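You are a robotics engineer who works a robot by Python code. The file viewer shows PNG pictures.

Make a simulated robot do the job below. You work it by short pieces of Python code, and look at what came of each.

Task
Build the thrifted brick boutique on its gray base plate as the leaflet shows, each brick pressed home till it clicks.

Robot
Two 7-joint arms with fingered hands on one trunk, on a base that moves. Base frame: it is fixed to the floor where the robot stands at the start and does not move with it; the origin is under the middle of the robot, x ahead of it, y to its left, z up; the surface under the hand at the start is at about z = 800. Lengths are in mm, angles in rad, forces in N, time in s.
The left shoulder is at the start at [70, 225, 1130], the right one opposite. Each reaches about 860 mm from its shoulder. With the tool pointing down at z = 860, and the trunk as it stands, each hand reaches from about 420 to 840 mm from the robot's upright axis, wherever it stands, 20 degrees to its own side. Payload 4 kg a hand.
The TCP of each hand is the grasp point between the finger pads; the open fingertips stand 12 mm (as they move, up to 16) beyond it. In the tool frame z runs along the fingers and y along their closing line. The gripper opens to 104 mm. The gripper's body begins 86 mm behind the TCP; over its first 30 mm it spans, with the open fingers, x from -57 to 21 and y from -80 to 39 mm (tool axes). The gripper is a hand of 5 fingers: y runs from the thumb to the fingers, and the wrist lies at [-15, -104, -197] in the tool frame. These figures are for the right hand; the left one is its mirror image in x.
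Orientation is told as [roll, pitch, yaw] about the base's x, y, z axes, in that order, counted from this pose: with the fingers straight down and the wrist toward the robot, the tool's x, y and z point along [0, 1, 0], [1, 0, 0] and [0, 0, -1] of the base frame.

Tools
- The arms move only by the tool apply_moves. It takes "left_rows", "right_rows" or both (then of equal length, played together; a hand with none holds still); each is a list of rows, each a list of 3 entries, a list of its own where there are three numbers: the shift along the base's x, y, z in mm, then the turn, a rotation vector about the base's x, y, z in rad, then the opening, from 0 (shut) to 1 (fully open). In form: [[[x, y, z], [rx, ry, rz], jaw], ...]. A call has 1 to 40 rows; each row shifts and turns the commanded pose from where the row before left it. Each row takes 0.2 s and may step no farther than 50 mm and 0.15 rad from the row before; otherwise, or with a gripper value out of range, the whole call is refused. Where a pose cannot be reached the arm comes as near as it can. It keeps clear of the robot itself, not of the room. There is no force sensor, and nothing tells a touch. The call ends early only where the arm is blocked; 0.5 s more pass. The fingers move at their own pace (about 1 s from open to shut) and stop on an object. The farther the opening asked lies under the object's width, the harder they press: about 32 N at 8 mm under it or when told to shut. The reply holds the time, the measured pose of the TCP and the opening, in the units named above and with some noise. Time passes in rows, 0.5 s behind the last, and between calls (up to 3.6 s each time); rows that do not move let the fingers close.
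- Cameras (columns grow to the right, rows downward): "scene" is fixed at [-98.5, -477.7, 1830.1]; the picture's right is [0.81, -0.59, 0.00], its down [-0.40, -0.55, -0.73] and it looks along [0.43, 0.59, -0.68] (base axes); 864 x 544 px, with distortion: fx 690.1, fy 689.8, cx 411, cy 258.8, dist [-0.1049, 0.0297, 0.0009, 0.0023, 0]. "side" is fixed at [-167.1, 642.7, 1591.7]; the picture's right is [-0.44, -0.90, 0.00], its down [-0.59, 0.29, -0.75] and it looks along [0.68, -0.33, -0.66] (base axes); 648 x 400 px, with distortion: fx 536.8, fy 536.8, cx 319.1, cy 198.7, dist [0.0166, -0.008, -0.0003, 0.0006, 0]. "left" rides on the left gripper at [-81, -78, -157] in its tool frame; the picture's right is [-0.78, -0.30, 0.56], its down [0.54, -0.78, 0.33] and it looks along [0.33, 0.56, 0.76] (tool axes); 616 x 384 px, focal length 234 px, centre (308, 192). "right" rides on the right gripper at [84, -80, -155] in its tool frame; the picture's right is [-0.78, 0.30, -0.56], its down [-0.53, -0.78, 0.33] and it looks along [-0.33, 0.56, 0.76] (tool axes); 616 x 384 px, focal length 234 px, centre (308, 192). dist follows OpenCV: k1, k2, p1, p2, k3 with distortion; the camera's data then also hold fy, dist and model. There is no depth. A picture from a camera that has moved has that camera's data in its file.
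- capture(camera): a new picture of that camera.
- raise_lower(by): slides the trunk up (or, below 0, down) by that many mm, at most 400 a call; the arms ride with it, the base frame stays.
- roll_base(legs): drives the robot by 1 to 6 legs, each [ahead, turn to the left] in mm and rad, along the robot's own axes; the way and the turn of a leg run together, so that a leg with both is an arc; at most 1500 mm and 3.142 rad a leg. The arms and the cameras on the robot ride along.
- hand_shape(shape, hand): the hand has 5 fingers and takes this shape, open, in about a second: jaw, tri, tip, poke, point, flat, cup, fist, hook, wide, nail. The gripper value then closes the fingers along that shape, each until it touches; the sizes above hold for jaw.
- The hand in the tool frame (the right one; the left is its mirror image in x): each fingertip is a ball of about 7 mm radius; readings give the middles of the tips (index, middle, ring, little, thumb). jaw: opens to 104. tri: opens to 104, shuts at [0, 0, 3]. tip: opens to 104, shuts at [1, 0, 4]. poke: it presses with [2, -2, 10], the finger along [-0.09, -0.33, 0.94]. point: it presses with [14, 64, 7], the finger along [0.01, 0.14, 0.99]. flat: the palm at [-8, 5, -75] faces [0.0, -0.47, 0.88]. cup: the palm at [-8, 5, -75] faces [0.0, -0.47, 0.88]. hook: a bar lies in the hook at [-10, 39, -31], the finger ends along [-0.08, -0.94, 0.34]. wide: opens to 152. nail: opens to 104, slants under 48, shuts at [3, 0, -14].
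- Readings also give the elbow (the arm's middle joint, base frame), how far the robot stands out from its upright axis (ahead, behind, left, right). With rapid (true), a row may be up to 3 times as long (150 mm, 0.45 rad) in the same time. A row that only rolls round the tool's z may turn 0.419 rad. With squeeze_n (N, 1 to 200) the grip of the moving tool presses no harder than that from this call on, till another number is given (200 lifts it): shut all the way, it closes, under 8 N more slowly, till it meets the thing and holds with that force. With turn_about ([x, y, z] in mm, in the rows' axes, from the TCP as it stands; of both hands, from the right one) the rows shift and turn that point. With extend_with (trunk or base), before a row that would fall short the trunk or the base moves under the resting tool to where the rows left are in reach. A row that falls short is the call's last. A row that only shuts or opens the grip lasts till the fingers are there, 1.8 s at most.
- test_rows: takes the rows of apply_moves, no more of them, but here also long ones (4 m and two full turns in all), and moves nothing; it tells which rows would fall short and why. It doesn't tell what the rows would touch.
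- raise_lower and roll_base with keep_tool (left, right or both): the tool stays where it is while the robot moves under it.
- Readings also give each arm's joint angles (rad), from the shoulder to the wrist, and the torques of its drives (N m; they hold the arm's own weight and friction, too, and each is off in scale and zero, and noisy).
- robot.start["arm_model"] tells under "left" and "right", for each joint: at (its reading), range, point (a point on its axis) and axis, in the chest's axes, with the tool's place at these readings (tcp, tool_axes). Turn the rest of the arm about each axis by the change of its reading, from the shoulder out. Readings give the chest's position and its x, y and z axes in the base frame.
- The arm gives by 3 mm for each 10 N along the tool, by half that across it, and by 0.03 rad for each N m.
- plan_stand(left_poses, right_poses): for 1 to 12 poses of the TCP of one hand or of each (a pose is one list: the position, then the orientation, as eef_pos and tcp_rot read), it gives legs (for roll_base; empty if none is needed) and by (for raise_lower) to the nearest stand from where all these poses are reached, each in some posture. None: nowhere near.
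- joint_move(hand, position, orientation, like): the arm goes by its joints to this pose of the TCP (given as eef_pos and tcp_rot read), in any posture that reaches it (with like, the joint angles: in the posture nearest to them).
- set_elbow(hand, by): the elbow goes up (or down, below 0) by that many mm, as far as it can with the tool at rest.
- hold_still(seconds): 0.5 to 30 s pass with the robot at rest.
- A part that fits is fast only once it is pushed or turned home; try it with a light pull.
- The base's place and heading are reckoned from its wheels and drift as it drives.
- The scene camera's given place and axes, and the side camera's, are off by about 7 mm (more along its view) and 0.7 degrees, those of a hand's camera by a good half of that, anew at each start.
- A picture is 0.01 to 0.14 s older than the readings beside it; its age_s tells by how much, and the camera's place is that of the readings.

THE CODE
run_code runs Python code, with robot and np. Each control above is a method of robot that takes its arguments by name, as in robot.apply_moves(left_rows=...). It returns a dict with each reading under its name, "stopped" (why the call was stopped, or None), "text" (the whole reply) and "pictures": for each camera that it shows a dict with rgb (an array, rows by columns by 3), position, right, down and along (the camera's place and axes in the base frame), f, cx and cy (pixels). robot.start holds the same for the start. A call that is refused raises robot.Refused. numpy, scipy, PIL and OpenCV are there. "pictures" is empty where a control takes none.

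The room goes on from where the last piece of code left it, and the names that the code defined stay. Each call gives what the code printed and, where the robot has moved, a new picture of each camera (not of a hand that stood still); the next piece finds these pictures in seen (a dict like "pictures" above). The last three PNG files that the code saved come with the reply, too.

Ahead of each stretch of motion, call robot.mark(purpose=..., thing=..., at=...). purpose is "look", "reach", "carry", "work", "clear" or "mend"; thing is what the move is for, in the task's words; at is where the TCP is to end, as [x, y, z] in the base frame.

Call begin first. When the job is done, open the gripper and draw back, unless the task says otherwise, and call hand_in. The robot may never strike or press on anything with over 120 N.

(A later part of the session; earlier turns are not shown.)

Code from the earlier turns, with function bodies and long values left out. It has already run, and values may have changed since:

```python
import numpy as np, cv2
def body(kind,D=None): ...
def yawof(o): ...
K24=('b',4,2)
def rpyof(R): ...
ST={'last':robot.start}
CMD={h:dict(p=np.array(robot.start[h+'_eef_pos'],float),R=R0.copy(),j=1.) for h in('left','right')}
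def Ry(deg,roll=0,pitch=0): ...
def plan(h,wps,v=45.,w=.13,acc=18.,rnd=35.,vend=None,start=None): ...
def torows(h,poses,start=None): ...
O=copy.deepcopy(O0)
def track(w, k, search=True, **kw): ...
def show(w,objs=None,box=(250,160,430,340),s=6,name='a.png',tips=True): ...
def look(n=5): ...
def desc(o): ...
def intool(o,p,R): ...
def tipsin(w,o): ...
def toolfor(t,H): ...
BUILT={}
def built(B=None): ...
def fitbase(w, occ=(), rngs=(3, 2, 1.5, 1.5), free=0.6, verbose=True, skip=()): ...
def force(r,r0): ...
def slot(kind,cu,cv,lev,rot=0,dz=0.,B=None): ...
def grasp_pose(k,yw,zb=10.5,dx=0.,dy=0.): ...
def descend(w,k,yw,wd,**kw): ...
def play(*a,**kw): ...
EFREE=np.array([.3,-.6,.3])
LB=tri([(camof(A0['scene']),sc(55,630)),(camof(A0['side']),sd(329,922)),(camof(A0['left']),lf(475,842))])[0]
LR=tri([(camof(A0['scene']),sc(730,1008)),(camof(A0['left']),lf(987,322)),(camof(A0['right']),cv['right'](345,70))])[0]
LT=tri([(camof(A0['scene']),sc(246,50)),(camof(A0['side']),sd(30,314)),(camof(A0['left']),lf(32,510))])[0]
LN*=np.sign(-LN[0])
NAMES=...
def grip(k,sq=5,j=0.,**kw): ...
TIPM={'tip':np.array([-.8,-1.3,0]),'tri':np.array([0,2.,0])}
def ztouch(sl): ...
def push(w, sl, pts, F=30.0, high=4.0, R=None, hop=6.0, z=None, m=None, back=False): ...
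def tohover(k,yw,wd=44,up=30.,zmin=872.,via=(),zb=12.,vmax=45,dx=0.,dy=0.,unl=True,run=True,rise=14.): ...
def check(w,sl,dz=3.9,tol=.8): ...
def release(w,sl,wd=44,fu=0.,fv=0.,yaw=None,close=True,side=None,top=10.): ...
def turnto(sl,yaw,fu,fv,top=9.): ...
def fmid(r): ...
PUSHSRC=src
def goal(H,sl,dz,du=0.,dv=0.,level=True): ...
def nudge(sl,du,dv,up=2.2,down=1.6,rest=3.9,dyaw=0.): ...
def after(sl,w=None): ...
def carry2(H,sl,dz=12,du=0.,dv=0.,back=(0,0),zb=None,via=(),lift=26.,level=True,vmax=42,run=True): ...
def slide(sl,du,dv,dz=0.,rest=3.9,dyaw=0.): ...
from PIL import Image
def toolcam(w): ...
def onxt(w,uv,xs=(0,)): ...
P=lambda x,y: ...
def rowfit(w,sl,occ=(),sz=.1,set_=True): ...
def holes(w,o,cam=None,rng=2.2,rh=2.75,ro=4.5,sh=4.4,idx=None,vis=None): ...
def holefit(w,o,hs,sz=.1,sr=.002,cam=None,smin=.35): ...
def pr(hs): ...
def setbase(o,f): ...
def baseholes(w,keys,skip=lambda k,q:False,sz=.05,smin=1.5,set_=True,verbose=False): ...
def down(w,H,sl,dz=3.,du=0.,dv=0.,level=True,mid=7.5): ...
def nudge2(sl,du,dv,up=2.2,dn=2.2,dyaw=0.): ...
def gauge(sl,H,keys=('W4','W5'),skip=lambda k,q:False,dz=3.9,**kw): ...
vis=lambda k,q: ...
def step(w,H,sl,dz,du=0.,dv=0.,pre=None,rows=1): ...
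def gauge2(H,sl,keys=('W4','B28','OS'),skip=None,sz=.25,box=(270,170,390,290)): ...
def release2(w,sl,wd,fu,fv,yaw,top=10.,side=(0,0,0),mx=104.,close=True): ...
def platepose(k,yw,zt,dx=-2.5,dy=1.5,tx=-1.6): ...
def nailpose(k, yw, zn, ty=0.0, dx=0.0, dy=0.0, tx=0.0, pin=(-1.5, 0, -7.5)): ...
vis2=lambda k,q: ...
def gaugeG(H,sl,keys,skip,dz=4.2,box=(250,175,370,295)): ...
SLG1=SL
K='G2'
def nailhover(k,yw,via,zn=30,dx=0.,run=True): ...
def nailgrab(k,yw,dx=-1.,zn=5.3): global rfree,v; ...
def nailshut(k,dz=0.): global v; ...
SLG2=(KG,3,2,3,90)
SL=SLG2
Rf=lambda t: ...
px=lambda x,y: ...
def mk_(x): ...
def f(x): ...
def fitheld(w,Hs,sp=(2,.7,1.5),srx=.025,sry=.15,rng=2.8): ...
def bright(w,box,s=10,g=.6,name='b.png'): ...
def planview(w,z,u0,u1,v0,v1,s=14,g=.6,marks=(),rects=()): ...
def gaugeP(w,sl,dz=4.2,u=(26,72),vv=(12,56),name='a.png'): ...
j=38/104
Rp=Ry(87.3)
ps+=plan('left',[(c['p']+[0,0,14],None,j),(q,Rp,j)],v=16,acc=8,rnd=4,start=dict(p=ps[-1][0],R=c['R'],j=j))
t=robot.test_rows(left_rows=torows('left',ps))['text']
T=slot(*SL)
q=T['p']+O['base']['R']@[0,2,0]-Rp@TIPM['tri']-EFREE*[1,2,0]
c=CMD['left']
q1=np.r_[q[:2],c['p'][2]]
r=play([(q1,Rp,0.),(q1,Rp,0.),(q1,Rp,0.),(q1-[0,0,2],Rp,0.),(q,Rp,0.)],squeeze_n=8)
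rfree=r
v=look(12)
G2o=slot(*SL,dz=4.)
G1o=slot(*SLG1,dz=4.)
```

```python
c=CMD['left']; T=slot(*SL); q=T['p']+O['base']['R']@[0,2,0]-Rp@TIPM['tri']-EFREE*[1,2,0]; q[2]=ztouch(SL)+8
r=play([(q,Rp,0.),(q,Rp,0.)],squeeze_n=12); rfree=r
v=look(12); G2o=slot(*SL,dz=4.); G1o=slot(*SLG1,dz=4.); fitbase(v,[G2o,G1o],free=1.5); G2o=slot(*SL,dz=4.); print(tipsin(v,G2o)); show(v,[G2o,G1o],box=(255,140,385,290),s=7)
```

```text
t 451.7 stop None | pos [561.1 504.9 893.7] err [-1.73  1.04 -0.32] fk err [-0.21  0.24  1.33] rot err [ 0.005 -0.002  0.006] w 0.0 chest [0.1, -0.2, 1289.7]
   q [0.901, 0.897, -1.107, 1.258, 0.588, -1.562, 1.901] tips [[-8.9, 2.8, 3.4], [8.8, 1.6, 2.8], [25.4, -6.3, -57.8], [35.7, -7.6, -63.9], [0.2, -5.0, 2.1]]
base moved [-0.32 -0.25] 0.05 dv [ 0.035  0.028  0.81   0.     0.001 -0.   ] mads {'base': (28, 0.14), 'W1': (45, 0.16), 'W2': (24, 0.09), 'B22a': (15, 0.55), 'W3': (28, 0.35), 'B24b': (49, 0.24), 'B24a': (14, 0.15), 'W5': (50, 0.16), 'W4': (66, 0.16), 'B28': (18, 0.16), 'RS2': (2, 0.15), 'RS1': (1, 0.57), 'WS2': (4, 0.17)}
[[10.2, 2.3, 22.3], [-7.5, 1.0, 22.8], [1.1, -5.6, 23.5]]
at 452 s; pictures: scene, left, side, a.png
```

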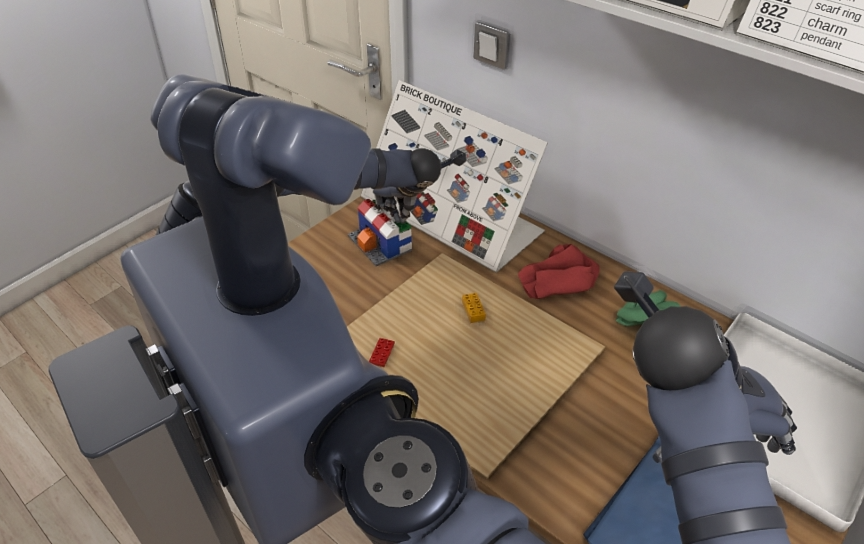

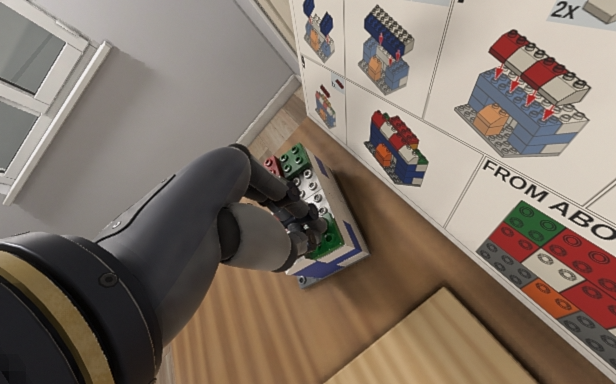

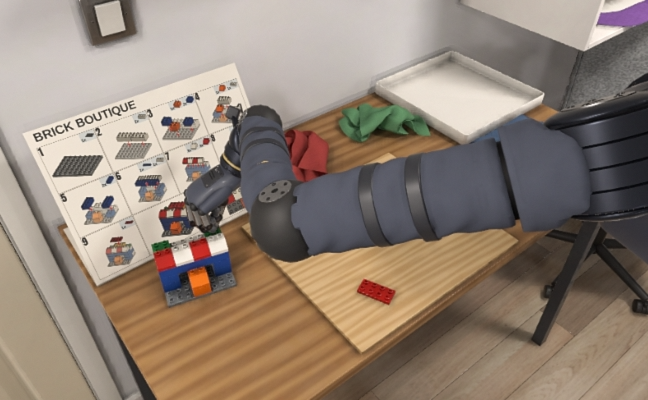

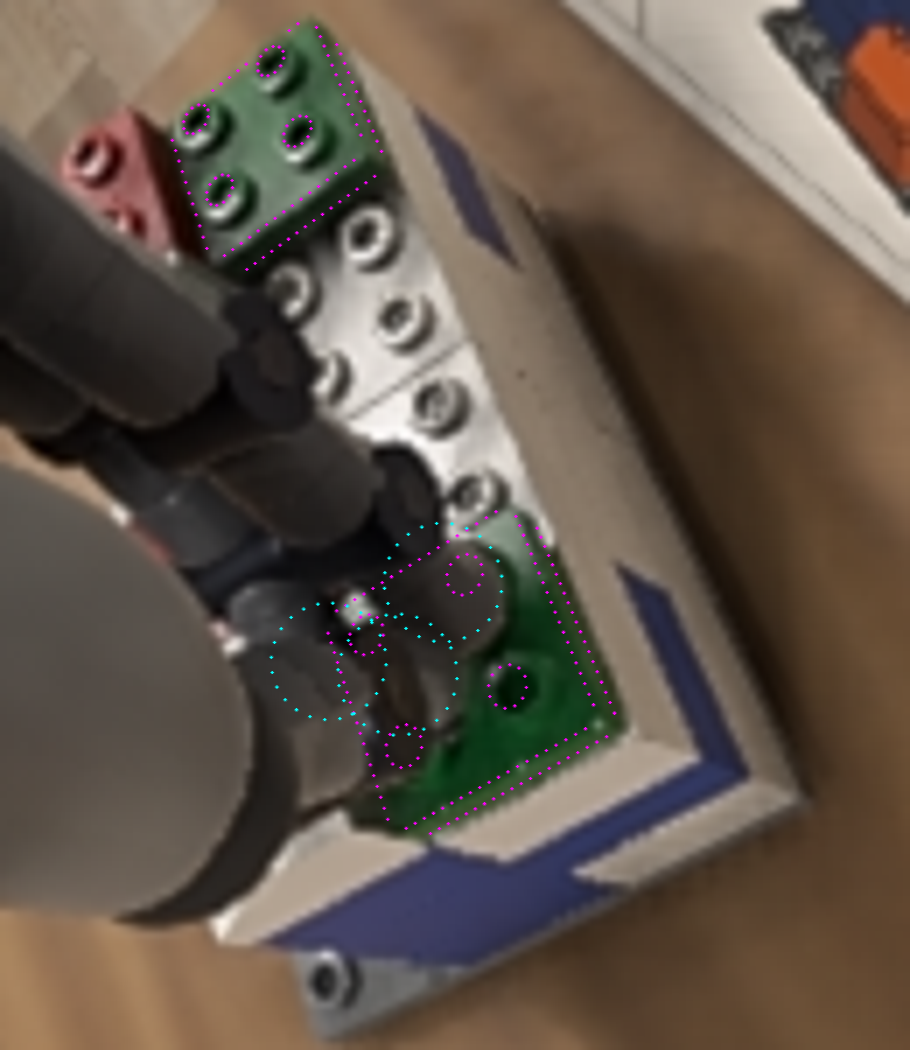

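```python
r=push(v,SL,[(0,2.3)],F=33,m=np.array([0,2.0,0]))
v=look(12); G2o=slot(*SL,dz=0.); fitbase(v,[G2o,G1o],free=2.5); fitbase(v,[G2o,G1o],free=1.5); G2o=slot(*SL); print(tipsin(v,G2o)); show(v,[G2o,slot(*SLG1,dz=4.)],box=(255,140,385,290),s=7,tips=False)
```

```text
t 453.2 stop None | pos [560.7 502.2 884.1] err [ 2.17 -0.86 20.52] fk err [ 0.83 -2.86 17.34] rot err [ 0.006 -0.019  0.006] w 0.0 chest [-4.5, -4.4, 1289.9]
   q [0.876, 0.88, -1.1, 1.229, 0.569, -1.525, 1.911] tips [[-8.9, 2.8, 3.4], [8.6, 0.5, 1.9], [25.1, -5.0, -64.3], [36.5, -5.7, -70.1], [-0.9, -3.9, 2.0]]
force [ 1.5 -2.8 34.2] rows 5
base moved [-0.92  0.09] -0.03 dv [ 0.037 -0.004  1.636  0.002  0.001 -0.   ] mads {'base': (28, 0.19), 'W1': (45, 0.15), 'W2': (24, 0.09), 'B22a': (17, 0.3), 'W3': (29, 0.4), 'B24b': (51, 0.25), 'B24a': (14, 0.17), 'W5': (52, 0.13), 'W4': (41, 0.26), 'B28': (3, 0.13), 'RS2': (4, 0.17)}
base moved [-0.04  0.01] 0.0 dv [ 0.004 -0.001  1.643  0.002  0.001 -0.   ] mads {'base': (28, 0.19), 'W1': (45, 0.15), 'W2': (24, 0.09), 'B22a': (17, 0.3), 'W3': (29, 0.4), 'B24b': (51, 0.25), 'B24a': (14, 0.17), 'W5': (52, 0.13), 'W4': (41, 0.26), 'B28': (3, 0.13), 'RS2': (4, 0.17)}
[[9.6, -0.6, 16.4], [-7.9, -3.0, 17.6], [1.7, -7.3, 17.6]]
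at 453 s; pictures: scene, right, left, side, a.png
```

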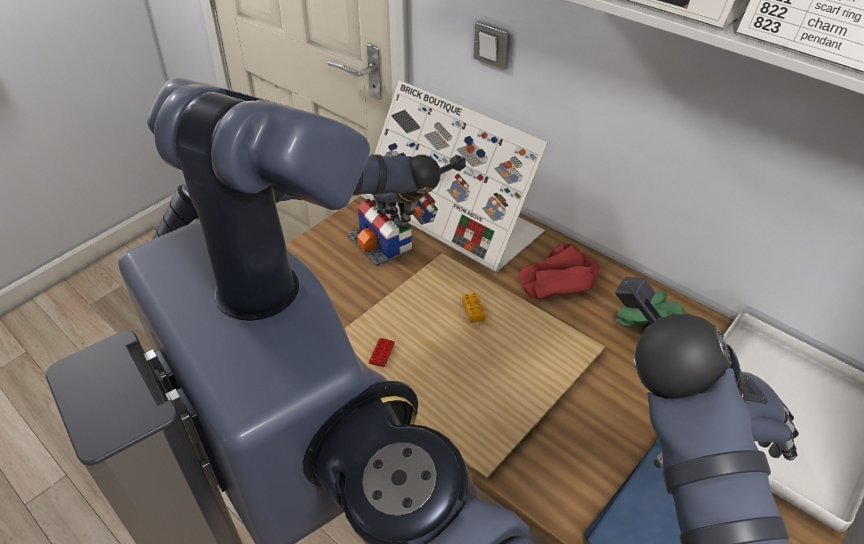

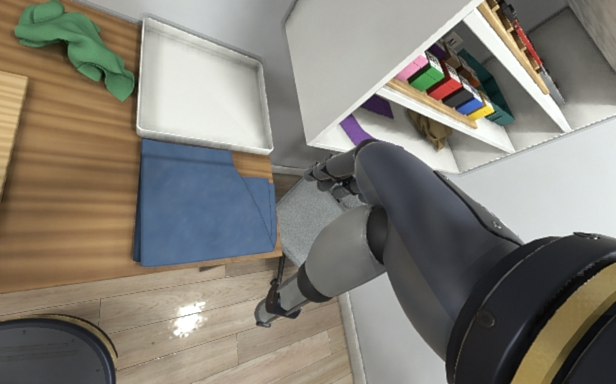

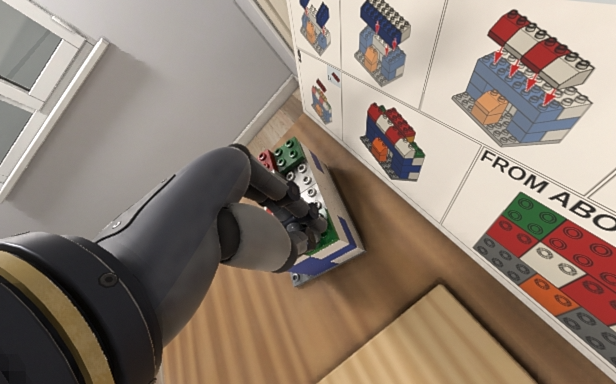

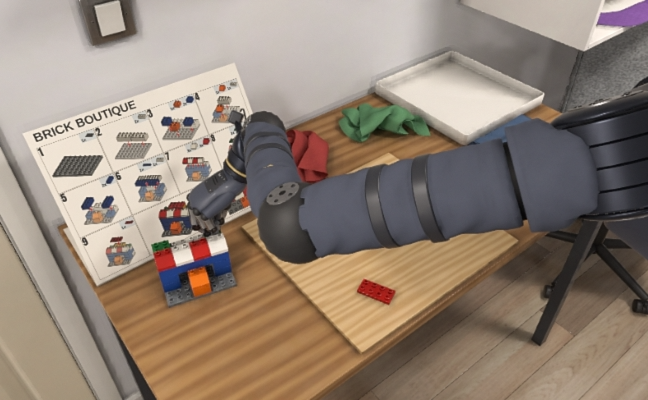

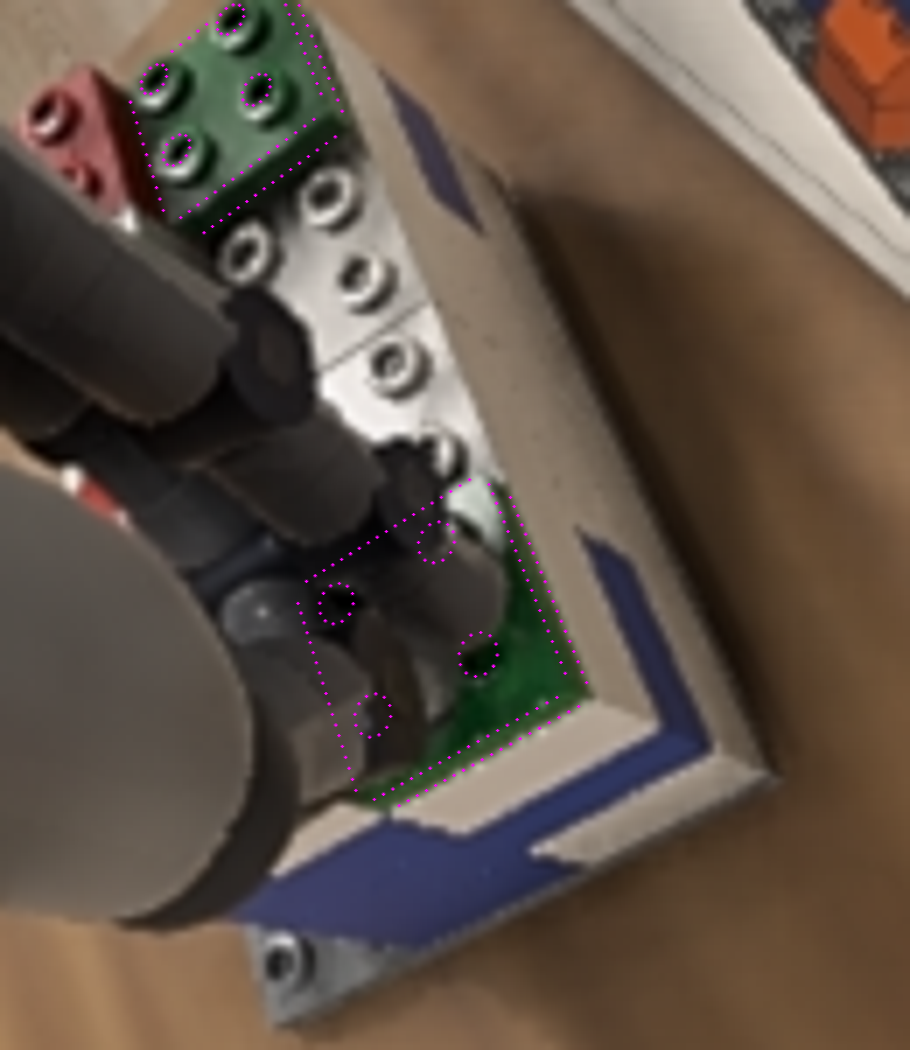

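```python
gaugeP(v,SL,dz=0.,name='c.png')
BUILT['G2']=SLG2; K='G1'; SL=SLG1
robot.mark(purpose='work',thing=NAMES[K],at=[float(a) for a in np.r_[slot(*SL)['p'][:2],ztouch(SL)]])
r=push(v,SL,[(-1.5,2.5)],F=33,m=np.array([0,2.0,0]),hop=7.)
v=look(12); G1o=slot(*SL,dz=0.); fitbase(v,[G1o],free=3); fitbase(v,[G1o],free=1.5); G1o=slot(*SL); print(tipsin(v,G1o)); show(v,[G1o]+built(),box=(255,190,385,340),s=7,tips=False)
gaugeP(v,SL,dz=0.,u=(-72,-26),name='b.png')
```

```text
[((-1, -1), [0.8, -0.9], np.float64(0.81)), ((-1, 1), [0.8, -1.3], np.float64(1.57)), ((1, -1), [0.5, -0.6], np.float64(1.88)), ((1, 1), [0.3, 2.4], np.float64(1.43))]
t 457.0 stop None | pos [565.3 602.7 885.1] err [ 4.41  1.27 21.52] fk err [ 2.15 -1.01 18.87] rot err [ 0.014 -0.031  0.011] w 0.0 chest [-4.1, -4.8, 1291.3]
   q [0.918, 0.916, -1.105, 0.955, 0.613, -1.299, 1.719] tips [[-8.4, -0.3, 2.7], [8.9, 1.2, 3.8], [25.2, -3.6, -65.4], [37.5, -6.0, -70.0], [-0.9, -3.9, 2.0]]
force [ 5.5  0.7 34.5] rows 17
base moved [ 0.36 -0.45] -0.35 dv [-0.01   0.012  1.269  0.    -0.001 -0.   ] mads {'W1': (49, 0.07), 'W2': (35, 0.07), 'OS': (19, 0.09), 'W3': (44, 0.53), 'B24b': (29, 0.19), 'B24a': (19, 0.23), 'W5': (124, 0.34), 'W4': (144, 0.28), 'B28': (47, 0.35), 'RS2': (2, 0.14), 'RS1': (121, 0.2), 'WS1': (76, 0.1), 'WS2': (64, 0.15), 'G2': (89, 0.25)}
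base moved [ 0.01 -0.01] -0.0 dv [-0.001  0.001  1.268  0.    -0.001 -0.   ] mads {'W1': (49, 0.07), 'W2': (35, 0.07), 'OS': (19, 0.09), 'W3': (44, 0.53), 'B24b': (29, 0.19), 'B24a': (19, 0.23), 'W5': (124, 0.34), 'W4': (144, 0.28), 'B28': (47, 0.35), 'RS2': (2, 0.14), 'RS1': (121, 0.2), 'WS1': (76, 0.1), 'WS2': (64, 0.15), 'G2': (89, 0.25)}
[[8.3, 1.7, 17.9], [-9.0, 3.0, 16.3], [0.9, -2.0, 18.3]]
[((-1, -1), [-1.4, 0.7], np.float64(1.47)), ((-1, 1), [-1.0, 0.9], np.float64(1.82)), ((1, -1), [0.1, -0.2], np.float64(2.55)), ((1, 1), [2.4, 0.7], np.float64(0.57))]
at 457 s; pictures: scene, left, side, c.png, a.png, b.png
```

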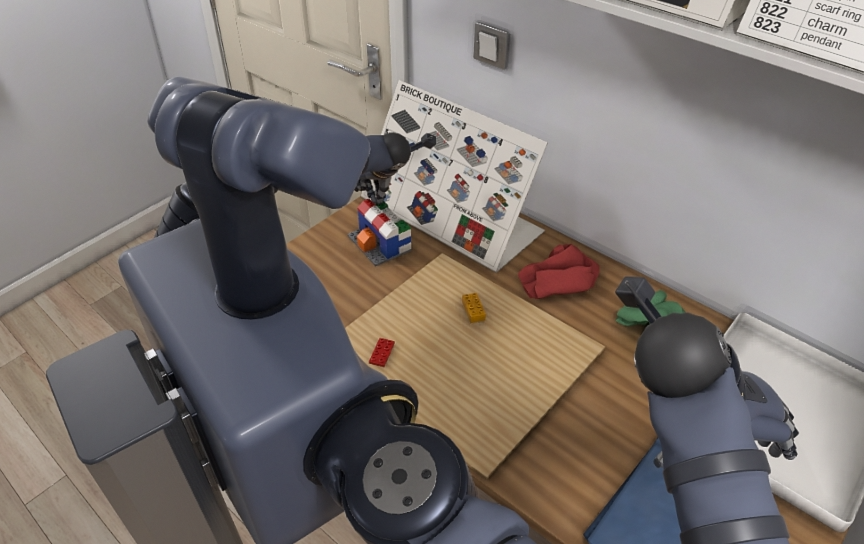

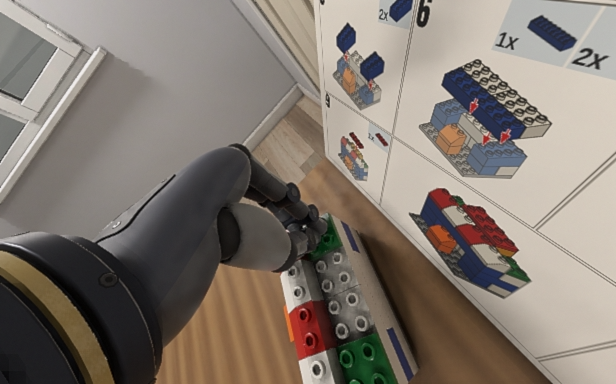

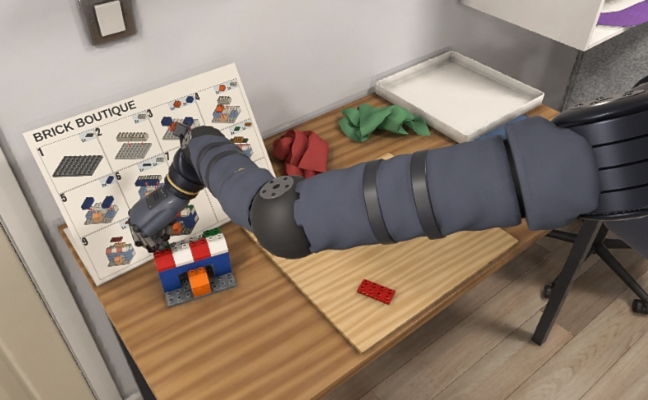

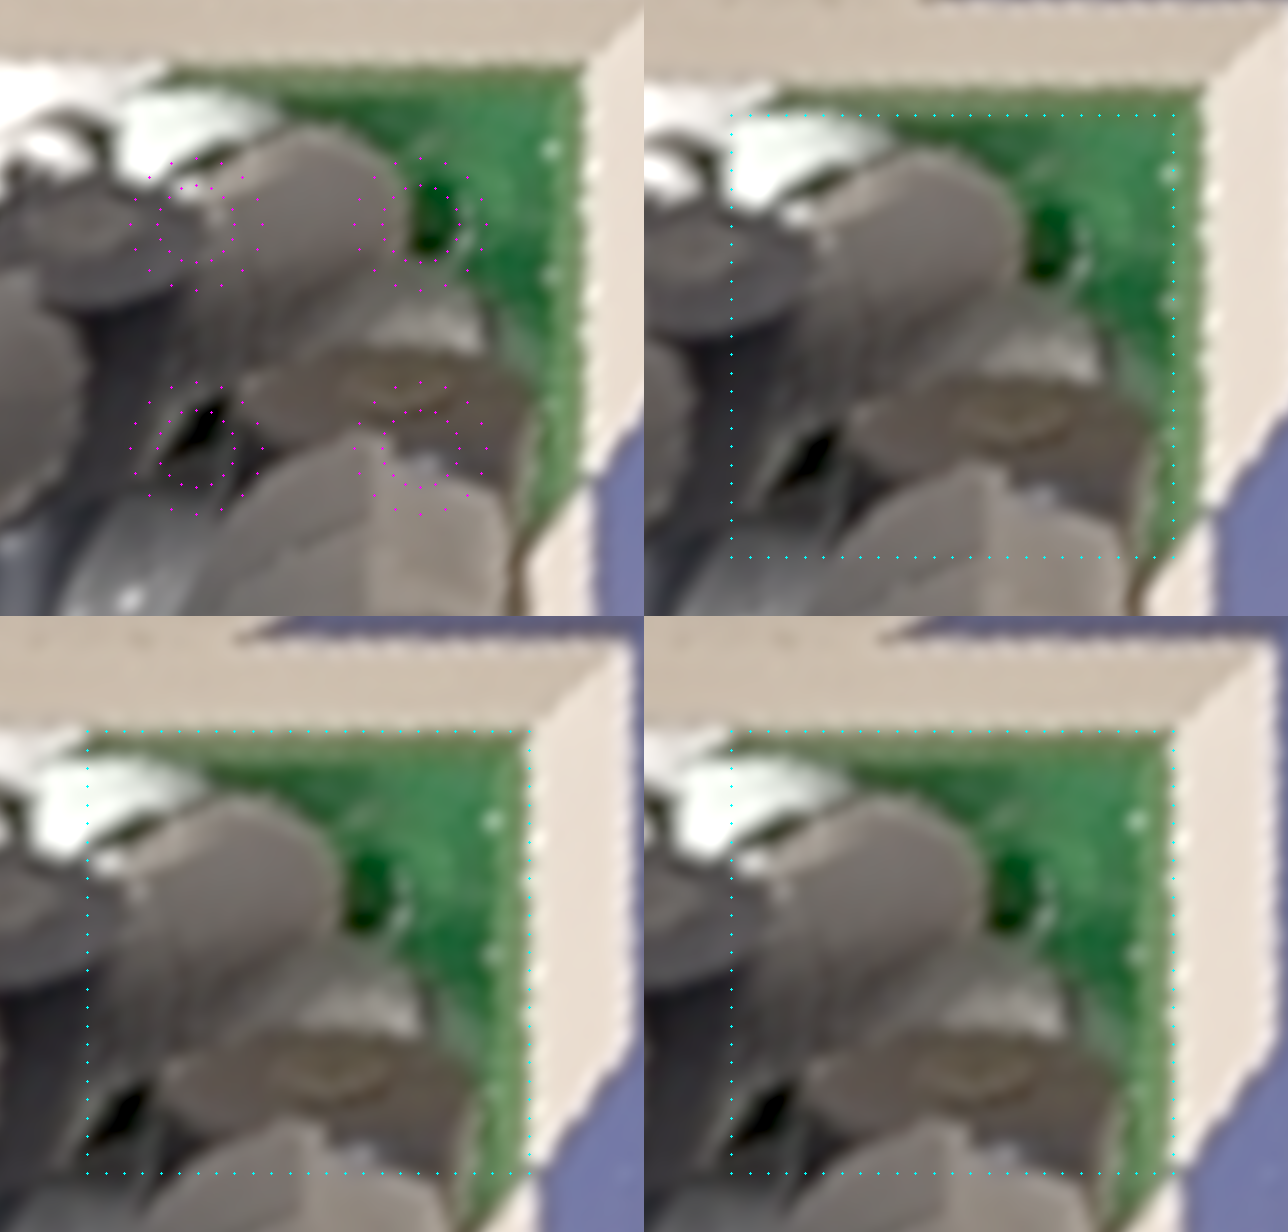

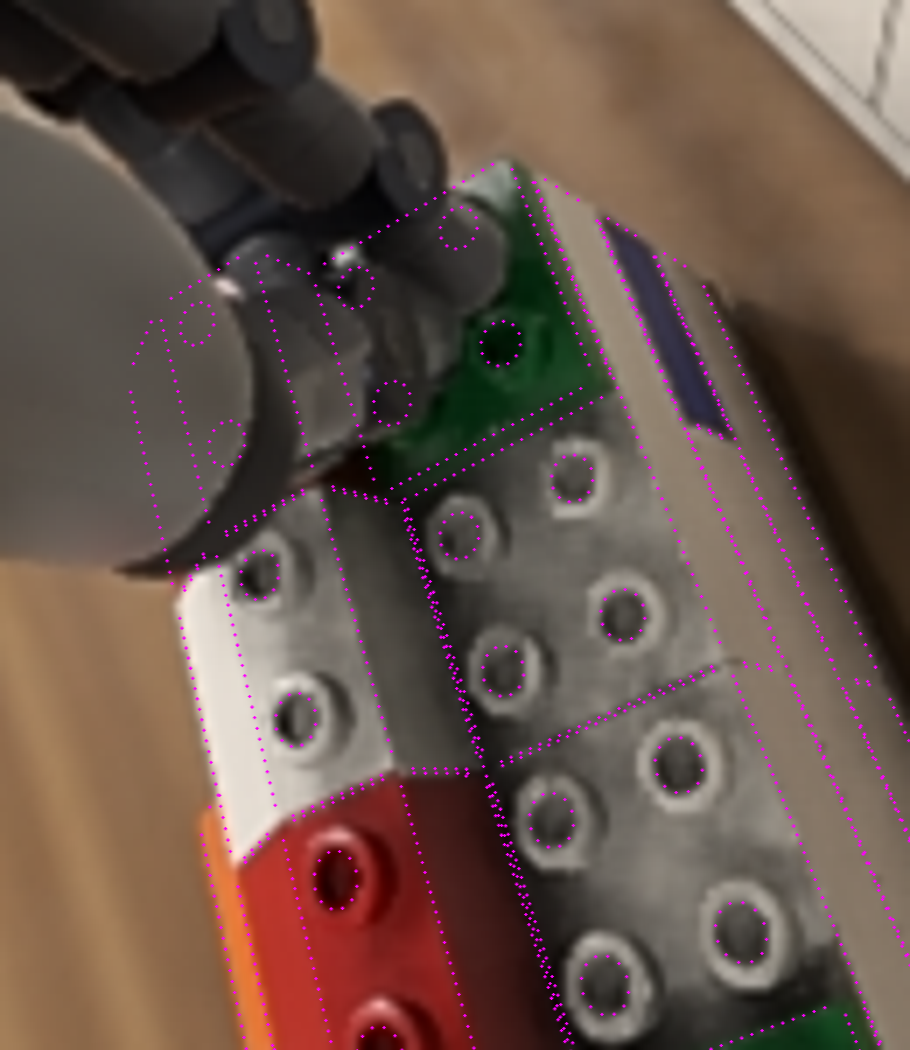

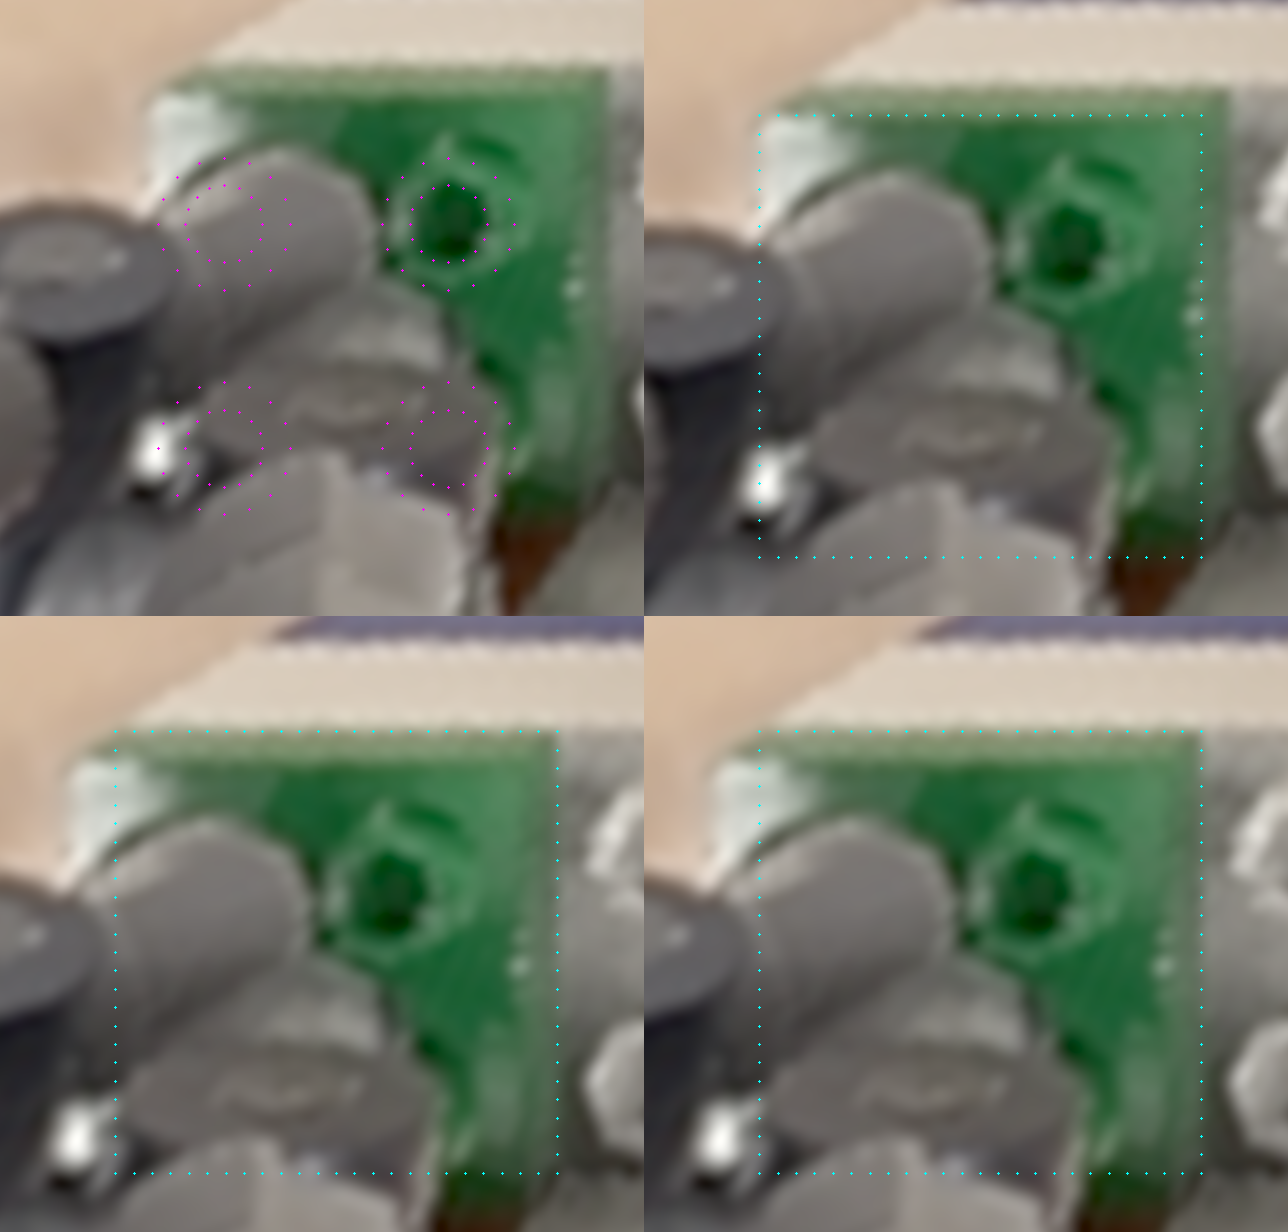

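```python
BUILT['G1']=SLG1
print(O.keys()); print(desc(O['Y']),desc(O['RP']),NAMES)
```

```text
dict_keys(['Y', 'W1', 'W2', 'W3', 'W4', 'W5', 'B24a', 'B24b', 'B28', 'B22a', 'B22b', 'O22', 'G1', 'G2', 'RP', 'OS', 'RS1', 'RS2', 'WS1', 'WS2', 'base'])
p [560.89 253.47 810.35] yaw -112.97 tilt [0. 0.] p [346.04 271.73 810.35] yaw -142.99 tilt [0. 0.] {'B22a': 'blue 2x2 brick', 'B22b': 'blue 2x2 brick', 'OS': 'orange slope brick', 'W3': 'white 2x4 brick', 'W4': 'white 2x4 brick', 'W5': 'white 2x4 brick', 'B24a': 'blue 2x4 brick', 'B24b': 'blue 2x4 brick', 'B28': 'blue 2x8 brick', 'RS1': 'red slope brick', 'RS2': 'red slope brick', 'WS1': 'white slope brick', 'WS2': 'white slope brick', 'G1': 'green 2x2 plate', 'G2': 'green 2x2 plate', 'Y': 'yellow 2x4 brick', 'RP': 'red 2x4 plate'}
at 457 s; pictures: none, as the robot has not moved
```

```python
K='Y'; YW=67.03
print(LB,LR,LT,LN)
for dx_ in (0,2):
    g,R=grasp_pose(K,YW,zb=18.5,dx=dx_); print(dx_,g,intool(O[K],g,R)['p'].round(2))
for pt in [(-24,74,0),(-24,74,-50),(-24,40,-90),(-81,-78,-157),(-21,-80,-100)]:
    P_=g+R@np.array(pt,float); print(pt,P_.round(0),((P_-LB)@LN).round(0))
SLY=(K24,0,2,3,0)
for rot in (0,180):
    gg,Rg=toolfor(slot(K24,0,2,3,rot),intool(O[K],g,R)); print(rot,gg.round(1),np.degrees(rpyof(Rg)).round(1))
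pl=tohover(K,YW,wd=82,up=32,zmin=915,zb=18.5,dx=0,run=False,rise=16)
for a in pl: print(a[0].round(0),np.degrees(rpyof(a[1])).round(0),round(a[2],2))
```

```text
[590.39  728.204 807.693] [679.075 318.136 806.136] [ 737.923  760.737 1065.083] [-0.843 -0.184  0.506]
0 [560.885 253.468 832.85 ] [ 0.   0.  22.5]
2 [559.044 254.248 832.85 ] [-2.  -0.  22.5]
(-24, 74, 0) [610. 313. 833.] 73.0
(-24, 74, -50) [610. 313. 883.] 98.0
(-24, 40, -90) [597. 282. 923.] 135.0
(-81, -78, -157) [603. 151. 990.] 188.0
(-21, -80, -100) [547. 172. 933.] 202.0
0 [560.2 552.6 887.9] [ 0.  0. 87.]
180 [564.2 552.4 887.9] [  0.   0. -93.]
rows 15 clear {} (True, np.float64(0.22), array([ 0.89,  0.57, -1.27,  1.5 ,  0.44, -1.74,  2.04]))
every row is in reach
[564. 601. 875.] [ 0.  0. 87.] 0.0
[566. 601. 887.] [ 0.  0. 87.] 0.0
[566. 601. 895.] [ 0.  0. 87.] 0.0
[566. 589. 909.] [ 0.  0. 87.] 0.0
[566. 558. 915.] [ 0.  0. 86.] 0.05
[565. 515. 914.] [ 0.  0. 83.] 0.16
[564. 473. 913.] [ 0.  0. 80.] 0.27
[564. 430. 912.] [ 0.  0. 78.] 0.38
[563. 388. 911.] [ 0.  0. 75.] 0.49
[562. 345. 910.] [ 0.  0. 72.] 0.6
[561. 303. 910.] [ 0.  0. 69.] 0.71
[561. 274. 901.] [ 0.  0. 67.] 0.79
[561. 262. 882.] [ 0.  0. 67.] 0.79
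[561. 256. 869.] [ 0.  0. 67.] 0.79
[561. 254. 865.] [ 0.  0. 67.] 0.79
at 457 s; pictures: scene, side
```

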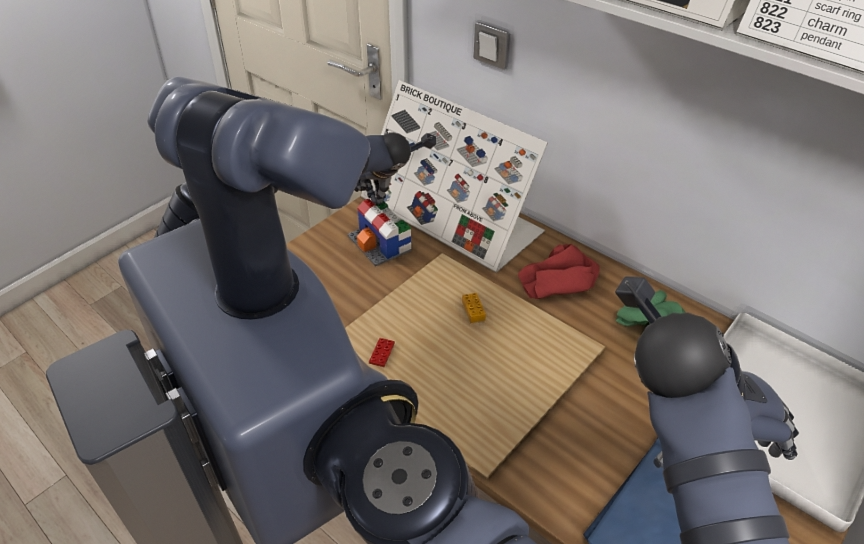

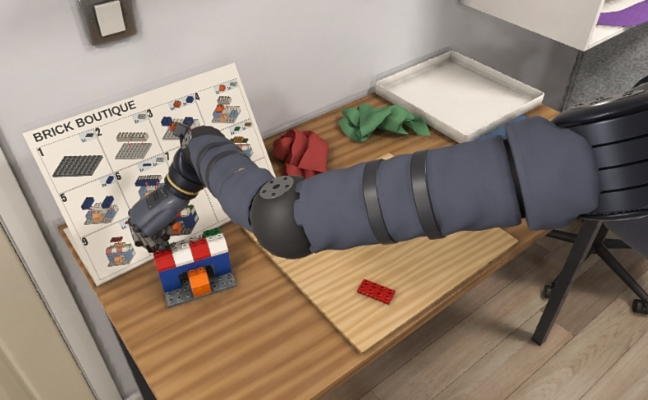

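```python
r=tohover(K,YW,wd=82,up=30,zmin=912,zb=14.8,dx=-1.6,rise=16); rfree=r
v=look(10); track(v,K); print(desc(O[K])); pr(holes(v,O[K],rng=2.5)); show(v,[O[K]],box=(240,130,420,330),s=5)
```

```text
rows 15 clear {} (True, np.float64(0.23), array([ 0.88,  0.56, -1.27,  1.48,  0.44, -1.72,  2.04]))
every row is in reach
t 460.4 stop None | pos [562.  254.  858.8] err [-0.06  0.56 -0.05] fk err [2.27 0.48 0.5 ] rot err [-0.003 -0.001  0.008] w 83.0 chest [1.8, 0.1, 1289.7]
   q [0.887, 0.564, -1.272, 1.477, 0.442, -1.726, 2.044] tips [[-8.4, 48.5, 4.1], [9.0, 47.8, 4.1], [25.0, -6.2, -56.7], [35.8, -7.6, -62.3], [-0.2, -48.7, 2.8]]
n 325 mad 0.129
Y moved [-0.14 -0.35] 0.11 now [560.74 253.12 810.35] -112.86 dv [-1.01   0.033  0.967  0.     0.002  0.   ]
  mads {'RP': 0.2, 'Y': 0.12}
p [560.74 253.12 810.35] yaw -112.86 tilt [0. 0.]
[((-3, -1), [-0.1, -0.1], np.float64(3.42)), ((-3, 1), [-0.2, -0.0], np.float64(3.67)), ((-1, -1), [0.1, -0.1], np.float64(3.42)), ((-1, 1), [-0.1, -0.0], np.float64(3.64)), ((1, -1), [-0.0, -0.0], np.float64(3.79)), ((1, 1), [-0.0, -0.1], np.float64(3.86)), ((3, -1), [0.1, -0.2], np.float64(3.37)), ((3, 1), [0.1, -0.0], np.float64(3.09))]
at 460 s; pictures: scene, right, left, side, a.png
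```

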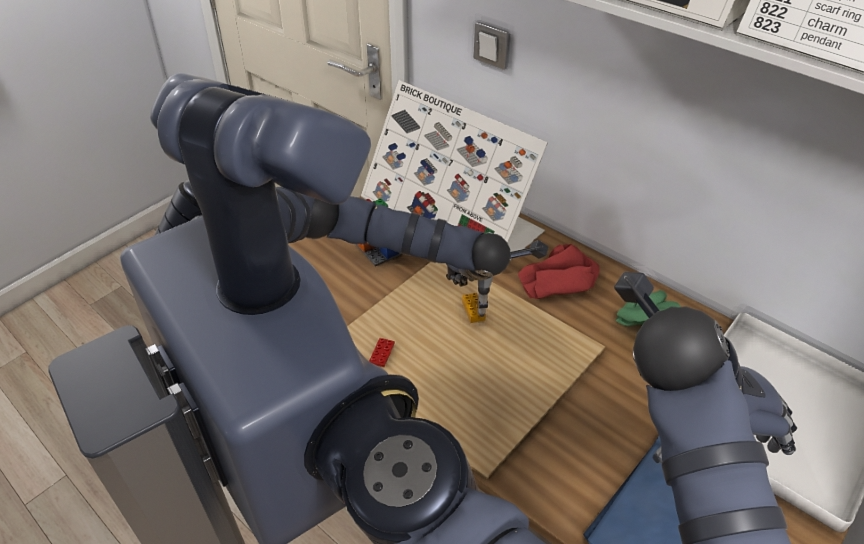

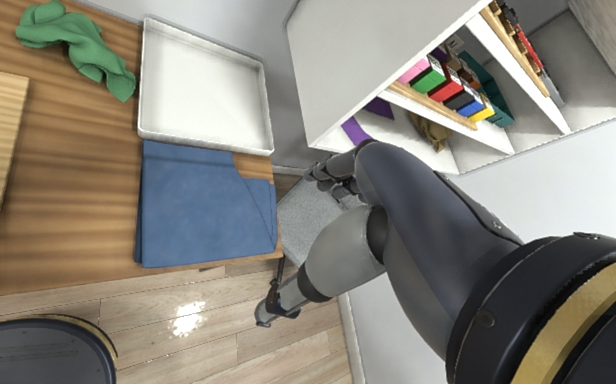

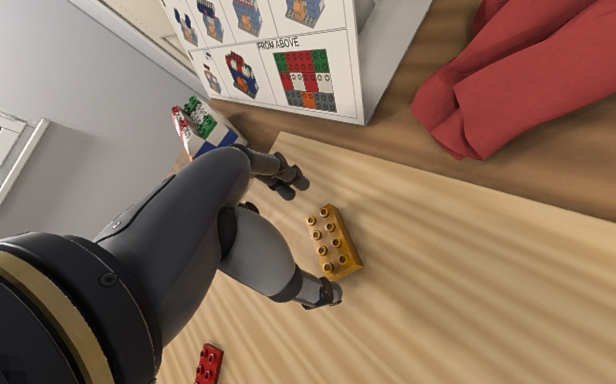

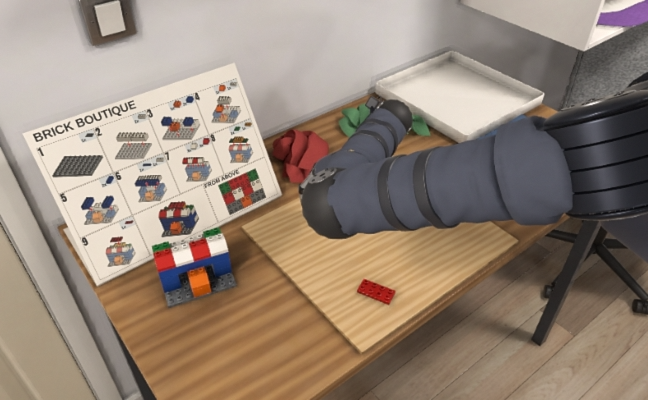

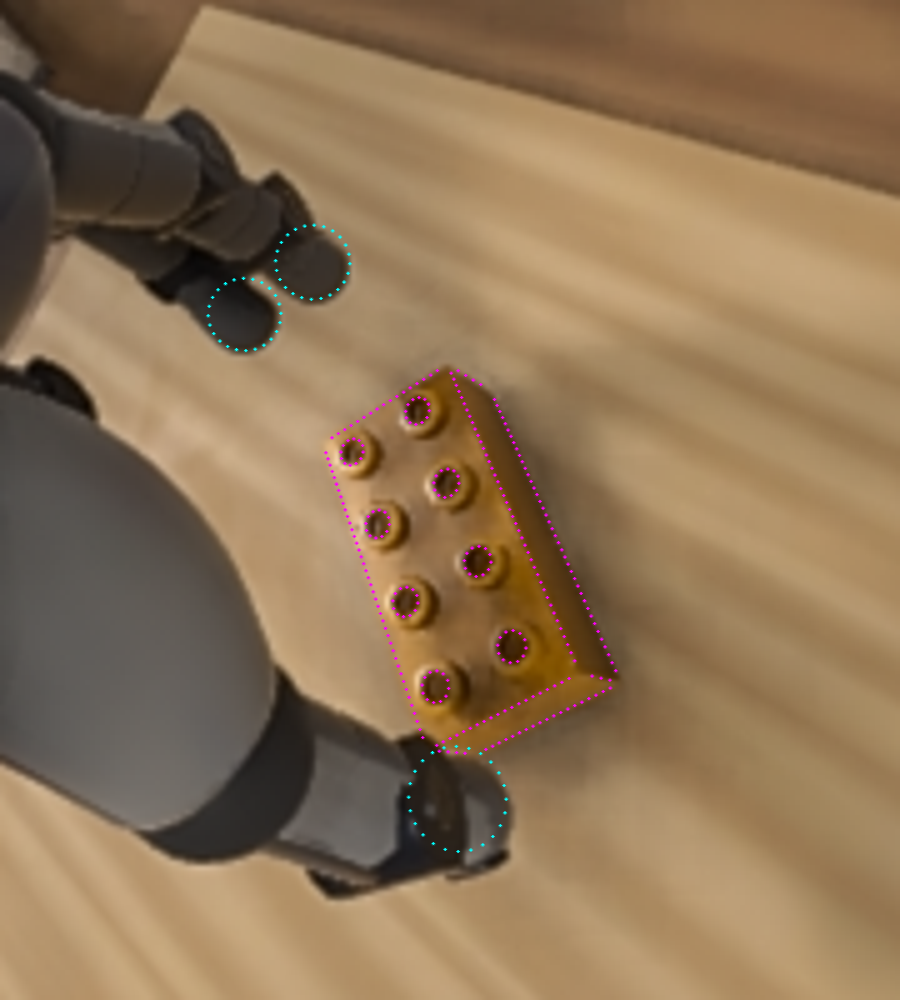

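```python
YW=yawof(O[K])+180
r=descend(v,K,YW,74,zb=14.3,dx=-1.6,dy=0.); v=look(8); track(v,K); print(tipsin(v,O[K]))
w,n,h=grip(K,sq=6); print(ST['last']['left_gripper_width'])
```

```text
clear {}
t 461.6 stop None | pos [561.8 251.1 827.7] err [-0.53 -0.67 -0.19] fk err [ 1.33 -0.47 -0.8 ] rot err [-0.004 -0.     0.006] w 72.6 chest [1.8, 0.1, 1289.8]
   q [0.848, 0.527, -1.285, 1.396, 0.407, -1.66, 2.054] tips [[-9.3, 43.9, 3.6], [8.9, 41.7, 4.6], [25.0, -6.2, -56.7], [36.9, -8.5, -62.0], [0.0, -42.3, 2.8]]
n 286 mad 0.153
Y moved [ 0.19 -0.28] -0.07 now [560.93 252.84 810.35] -112.93 dv [-0.854  0.114  0.704  0.     0.002 -0.   ]
  mads {'RP': 0.14, 'Y': 0.17}
[[-43.1, 10.4, 14.1], [-40.7, -7.8, 13.1], [43.2, 1.7, 15.3]]
t 462.7 stop None | pos [561.9 251.4 828.2] err [-0.43 -0.37  0.31] fk err [ 1.61 -0.53 -0.54] rot err [-0.004 -0.     0.006] w 60.2 chest [1.8, 0.2, 1289.7]
   q [0.848, 0.527, -1.283, 1.396, 0.408, -1.66, 2.054] tips [[-9.1, 38.3, 4.3], [9.3, 37.1, 3.8], [24.7, -6.7, -56.3], [36.0, -8.2, -63.8], [0.5, -37.0, 3.2]]
held p [560.86 251.04 810.83] yaw -112.42 tilt [0.18 0.2 ] sd [0.29 0.22 0.38 0.28 0.44 0.22] mad 0.09 n 225
   in tool [ 0.91 -0.93 17.79] tips in brick [[-39.3, 10.1, 13.1], [-38.1, -8.3, 13.7], [36.0, 0.4, 14.9]]
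60.2
at 463 s; pictures: scene, left, side, a.png
```

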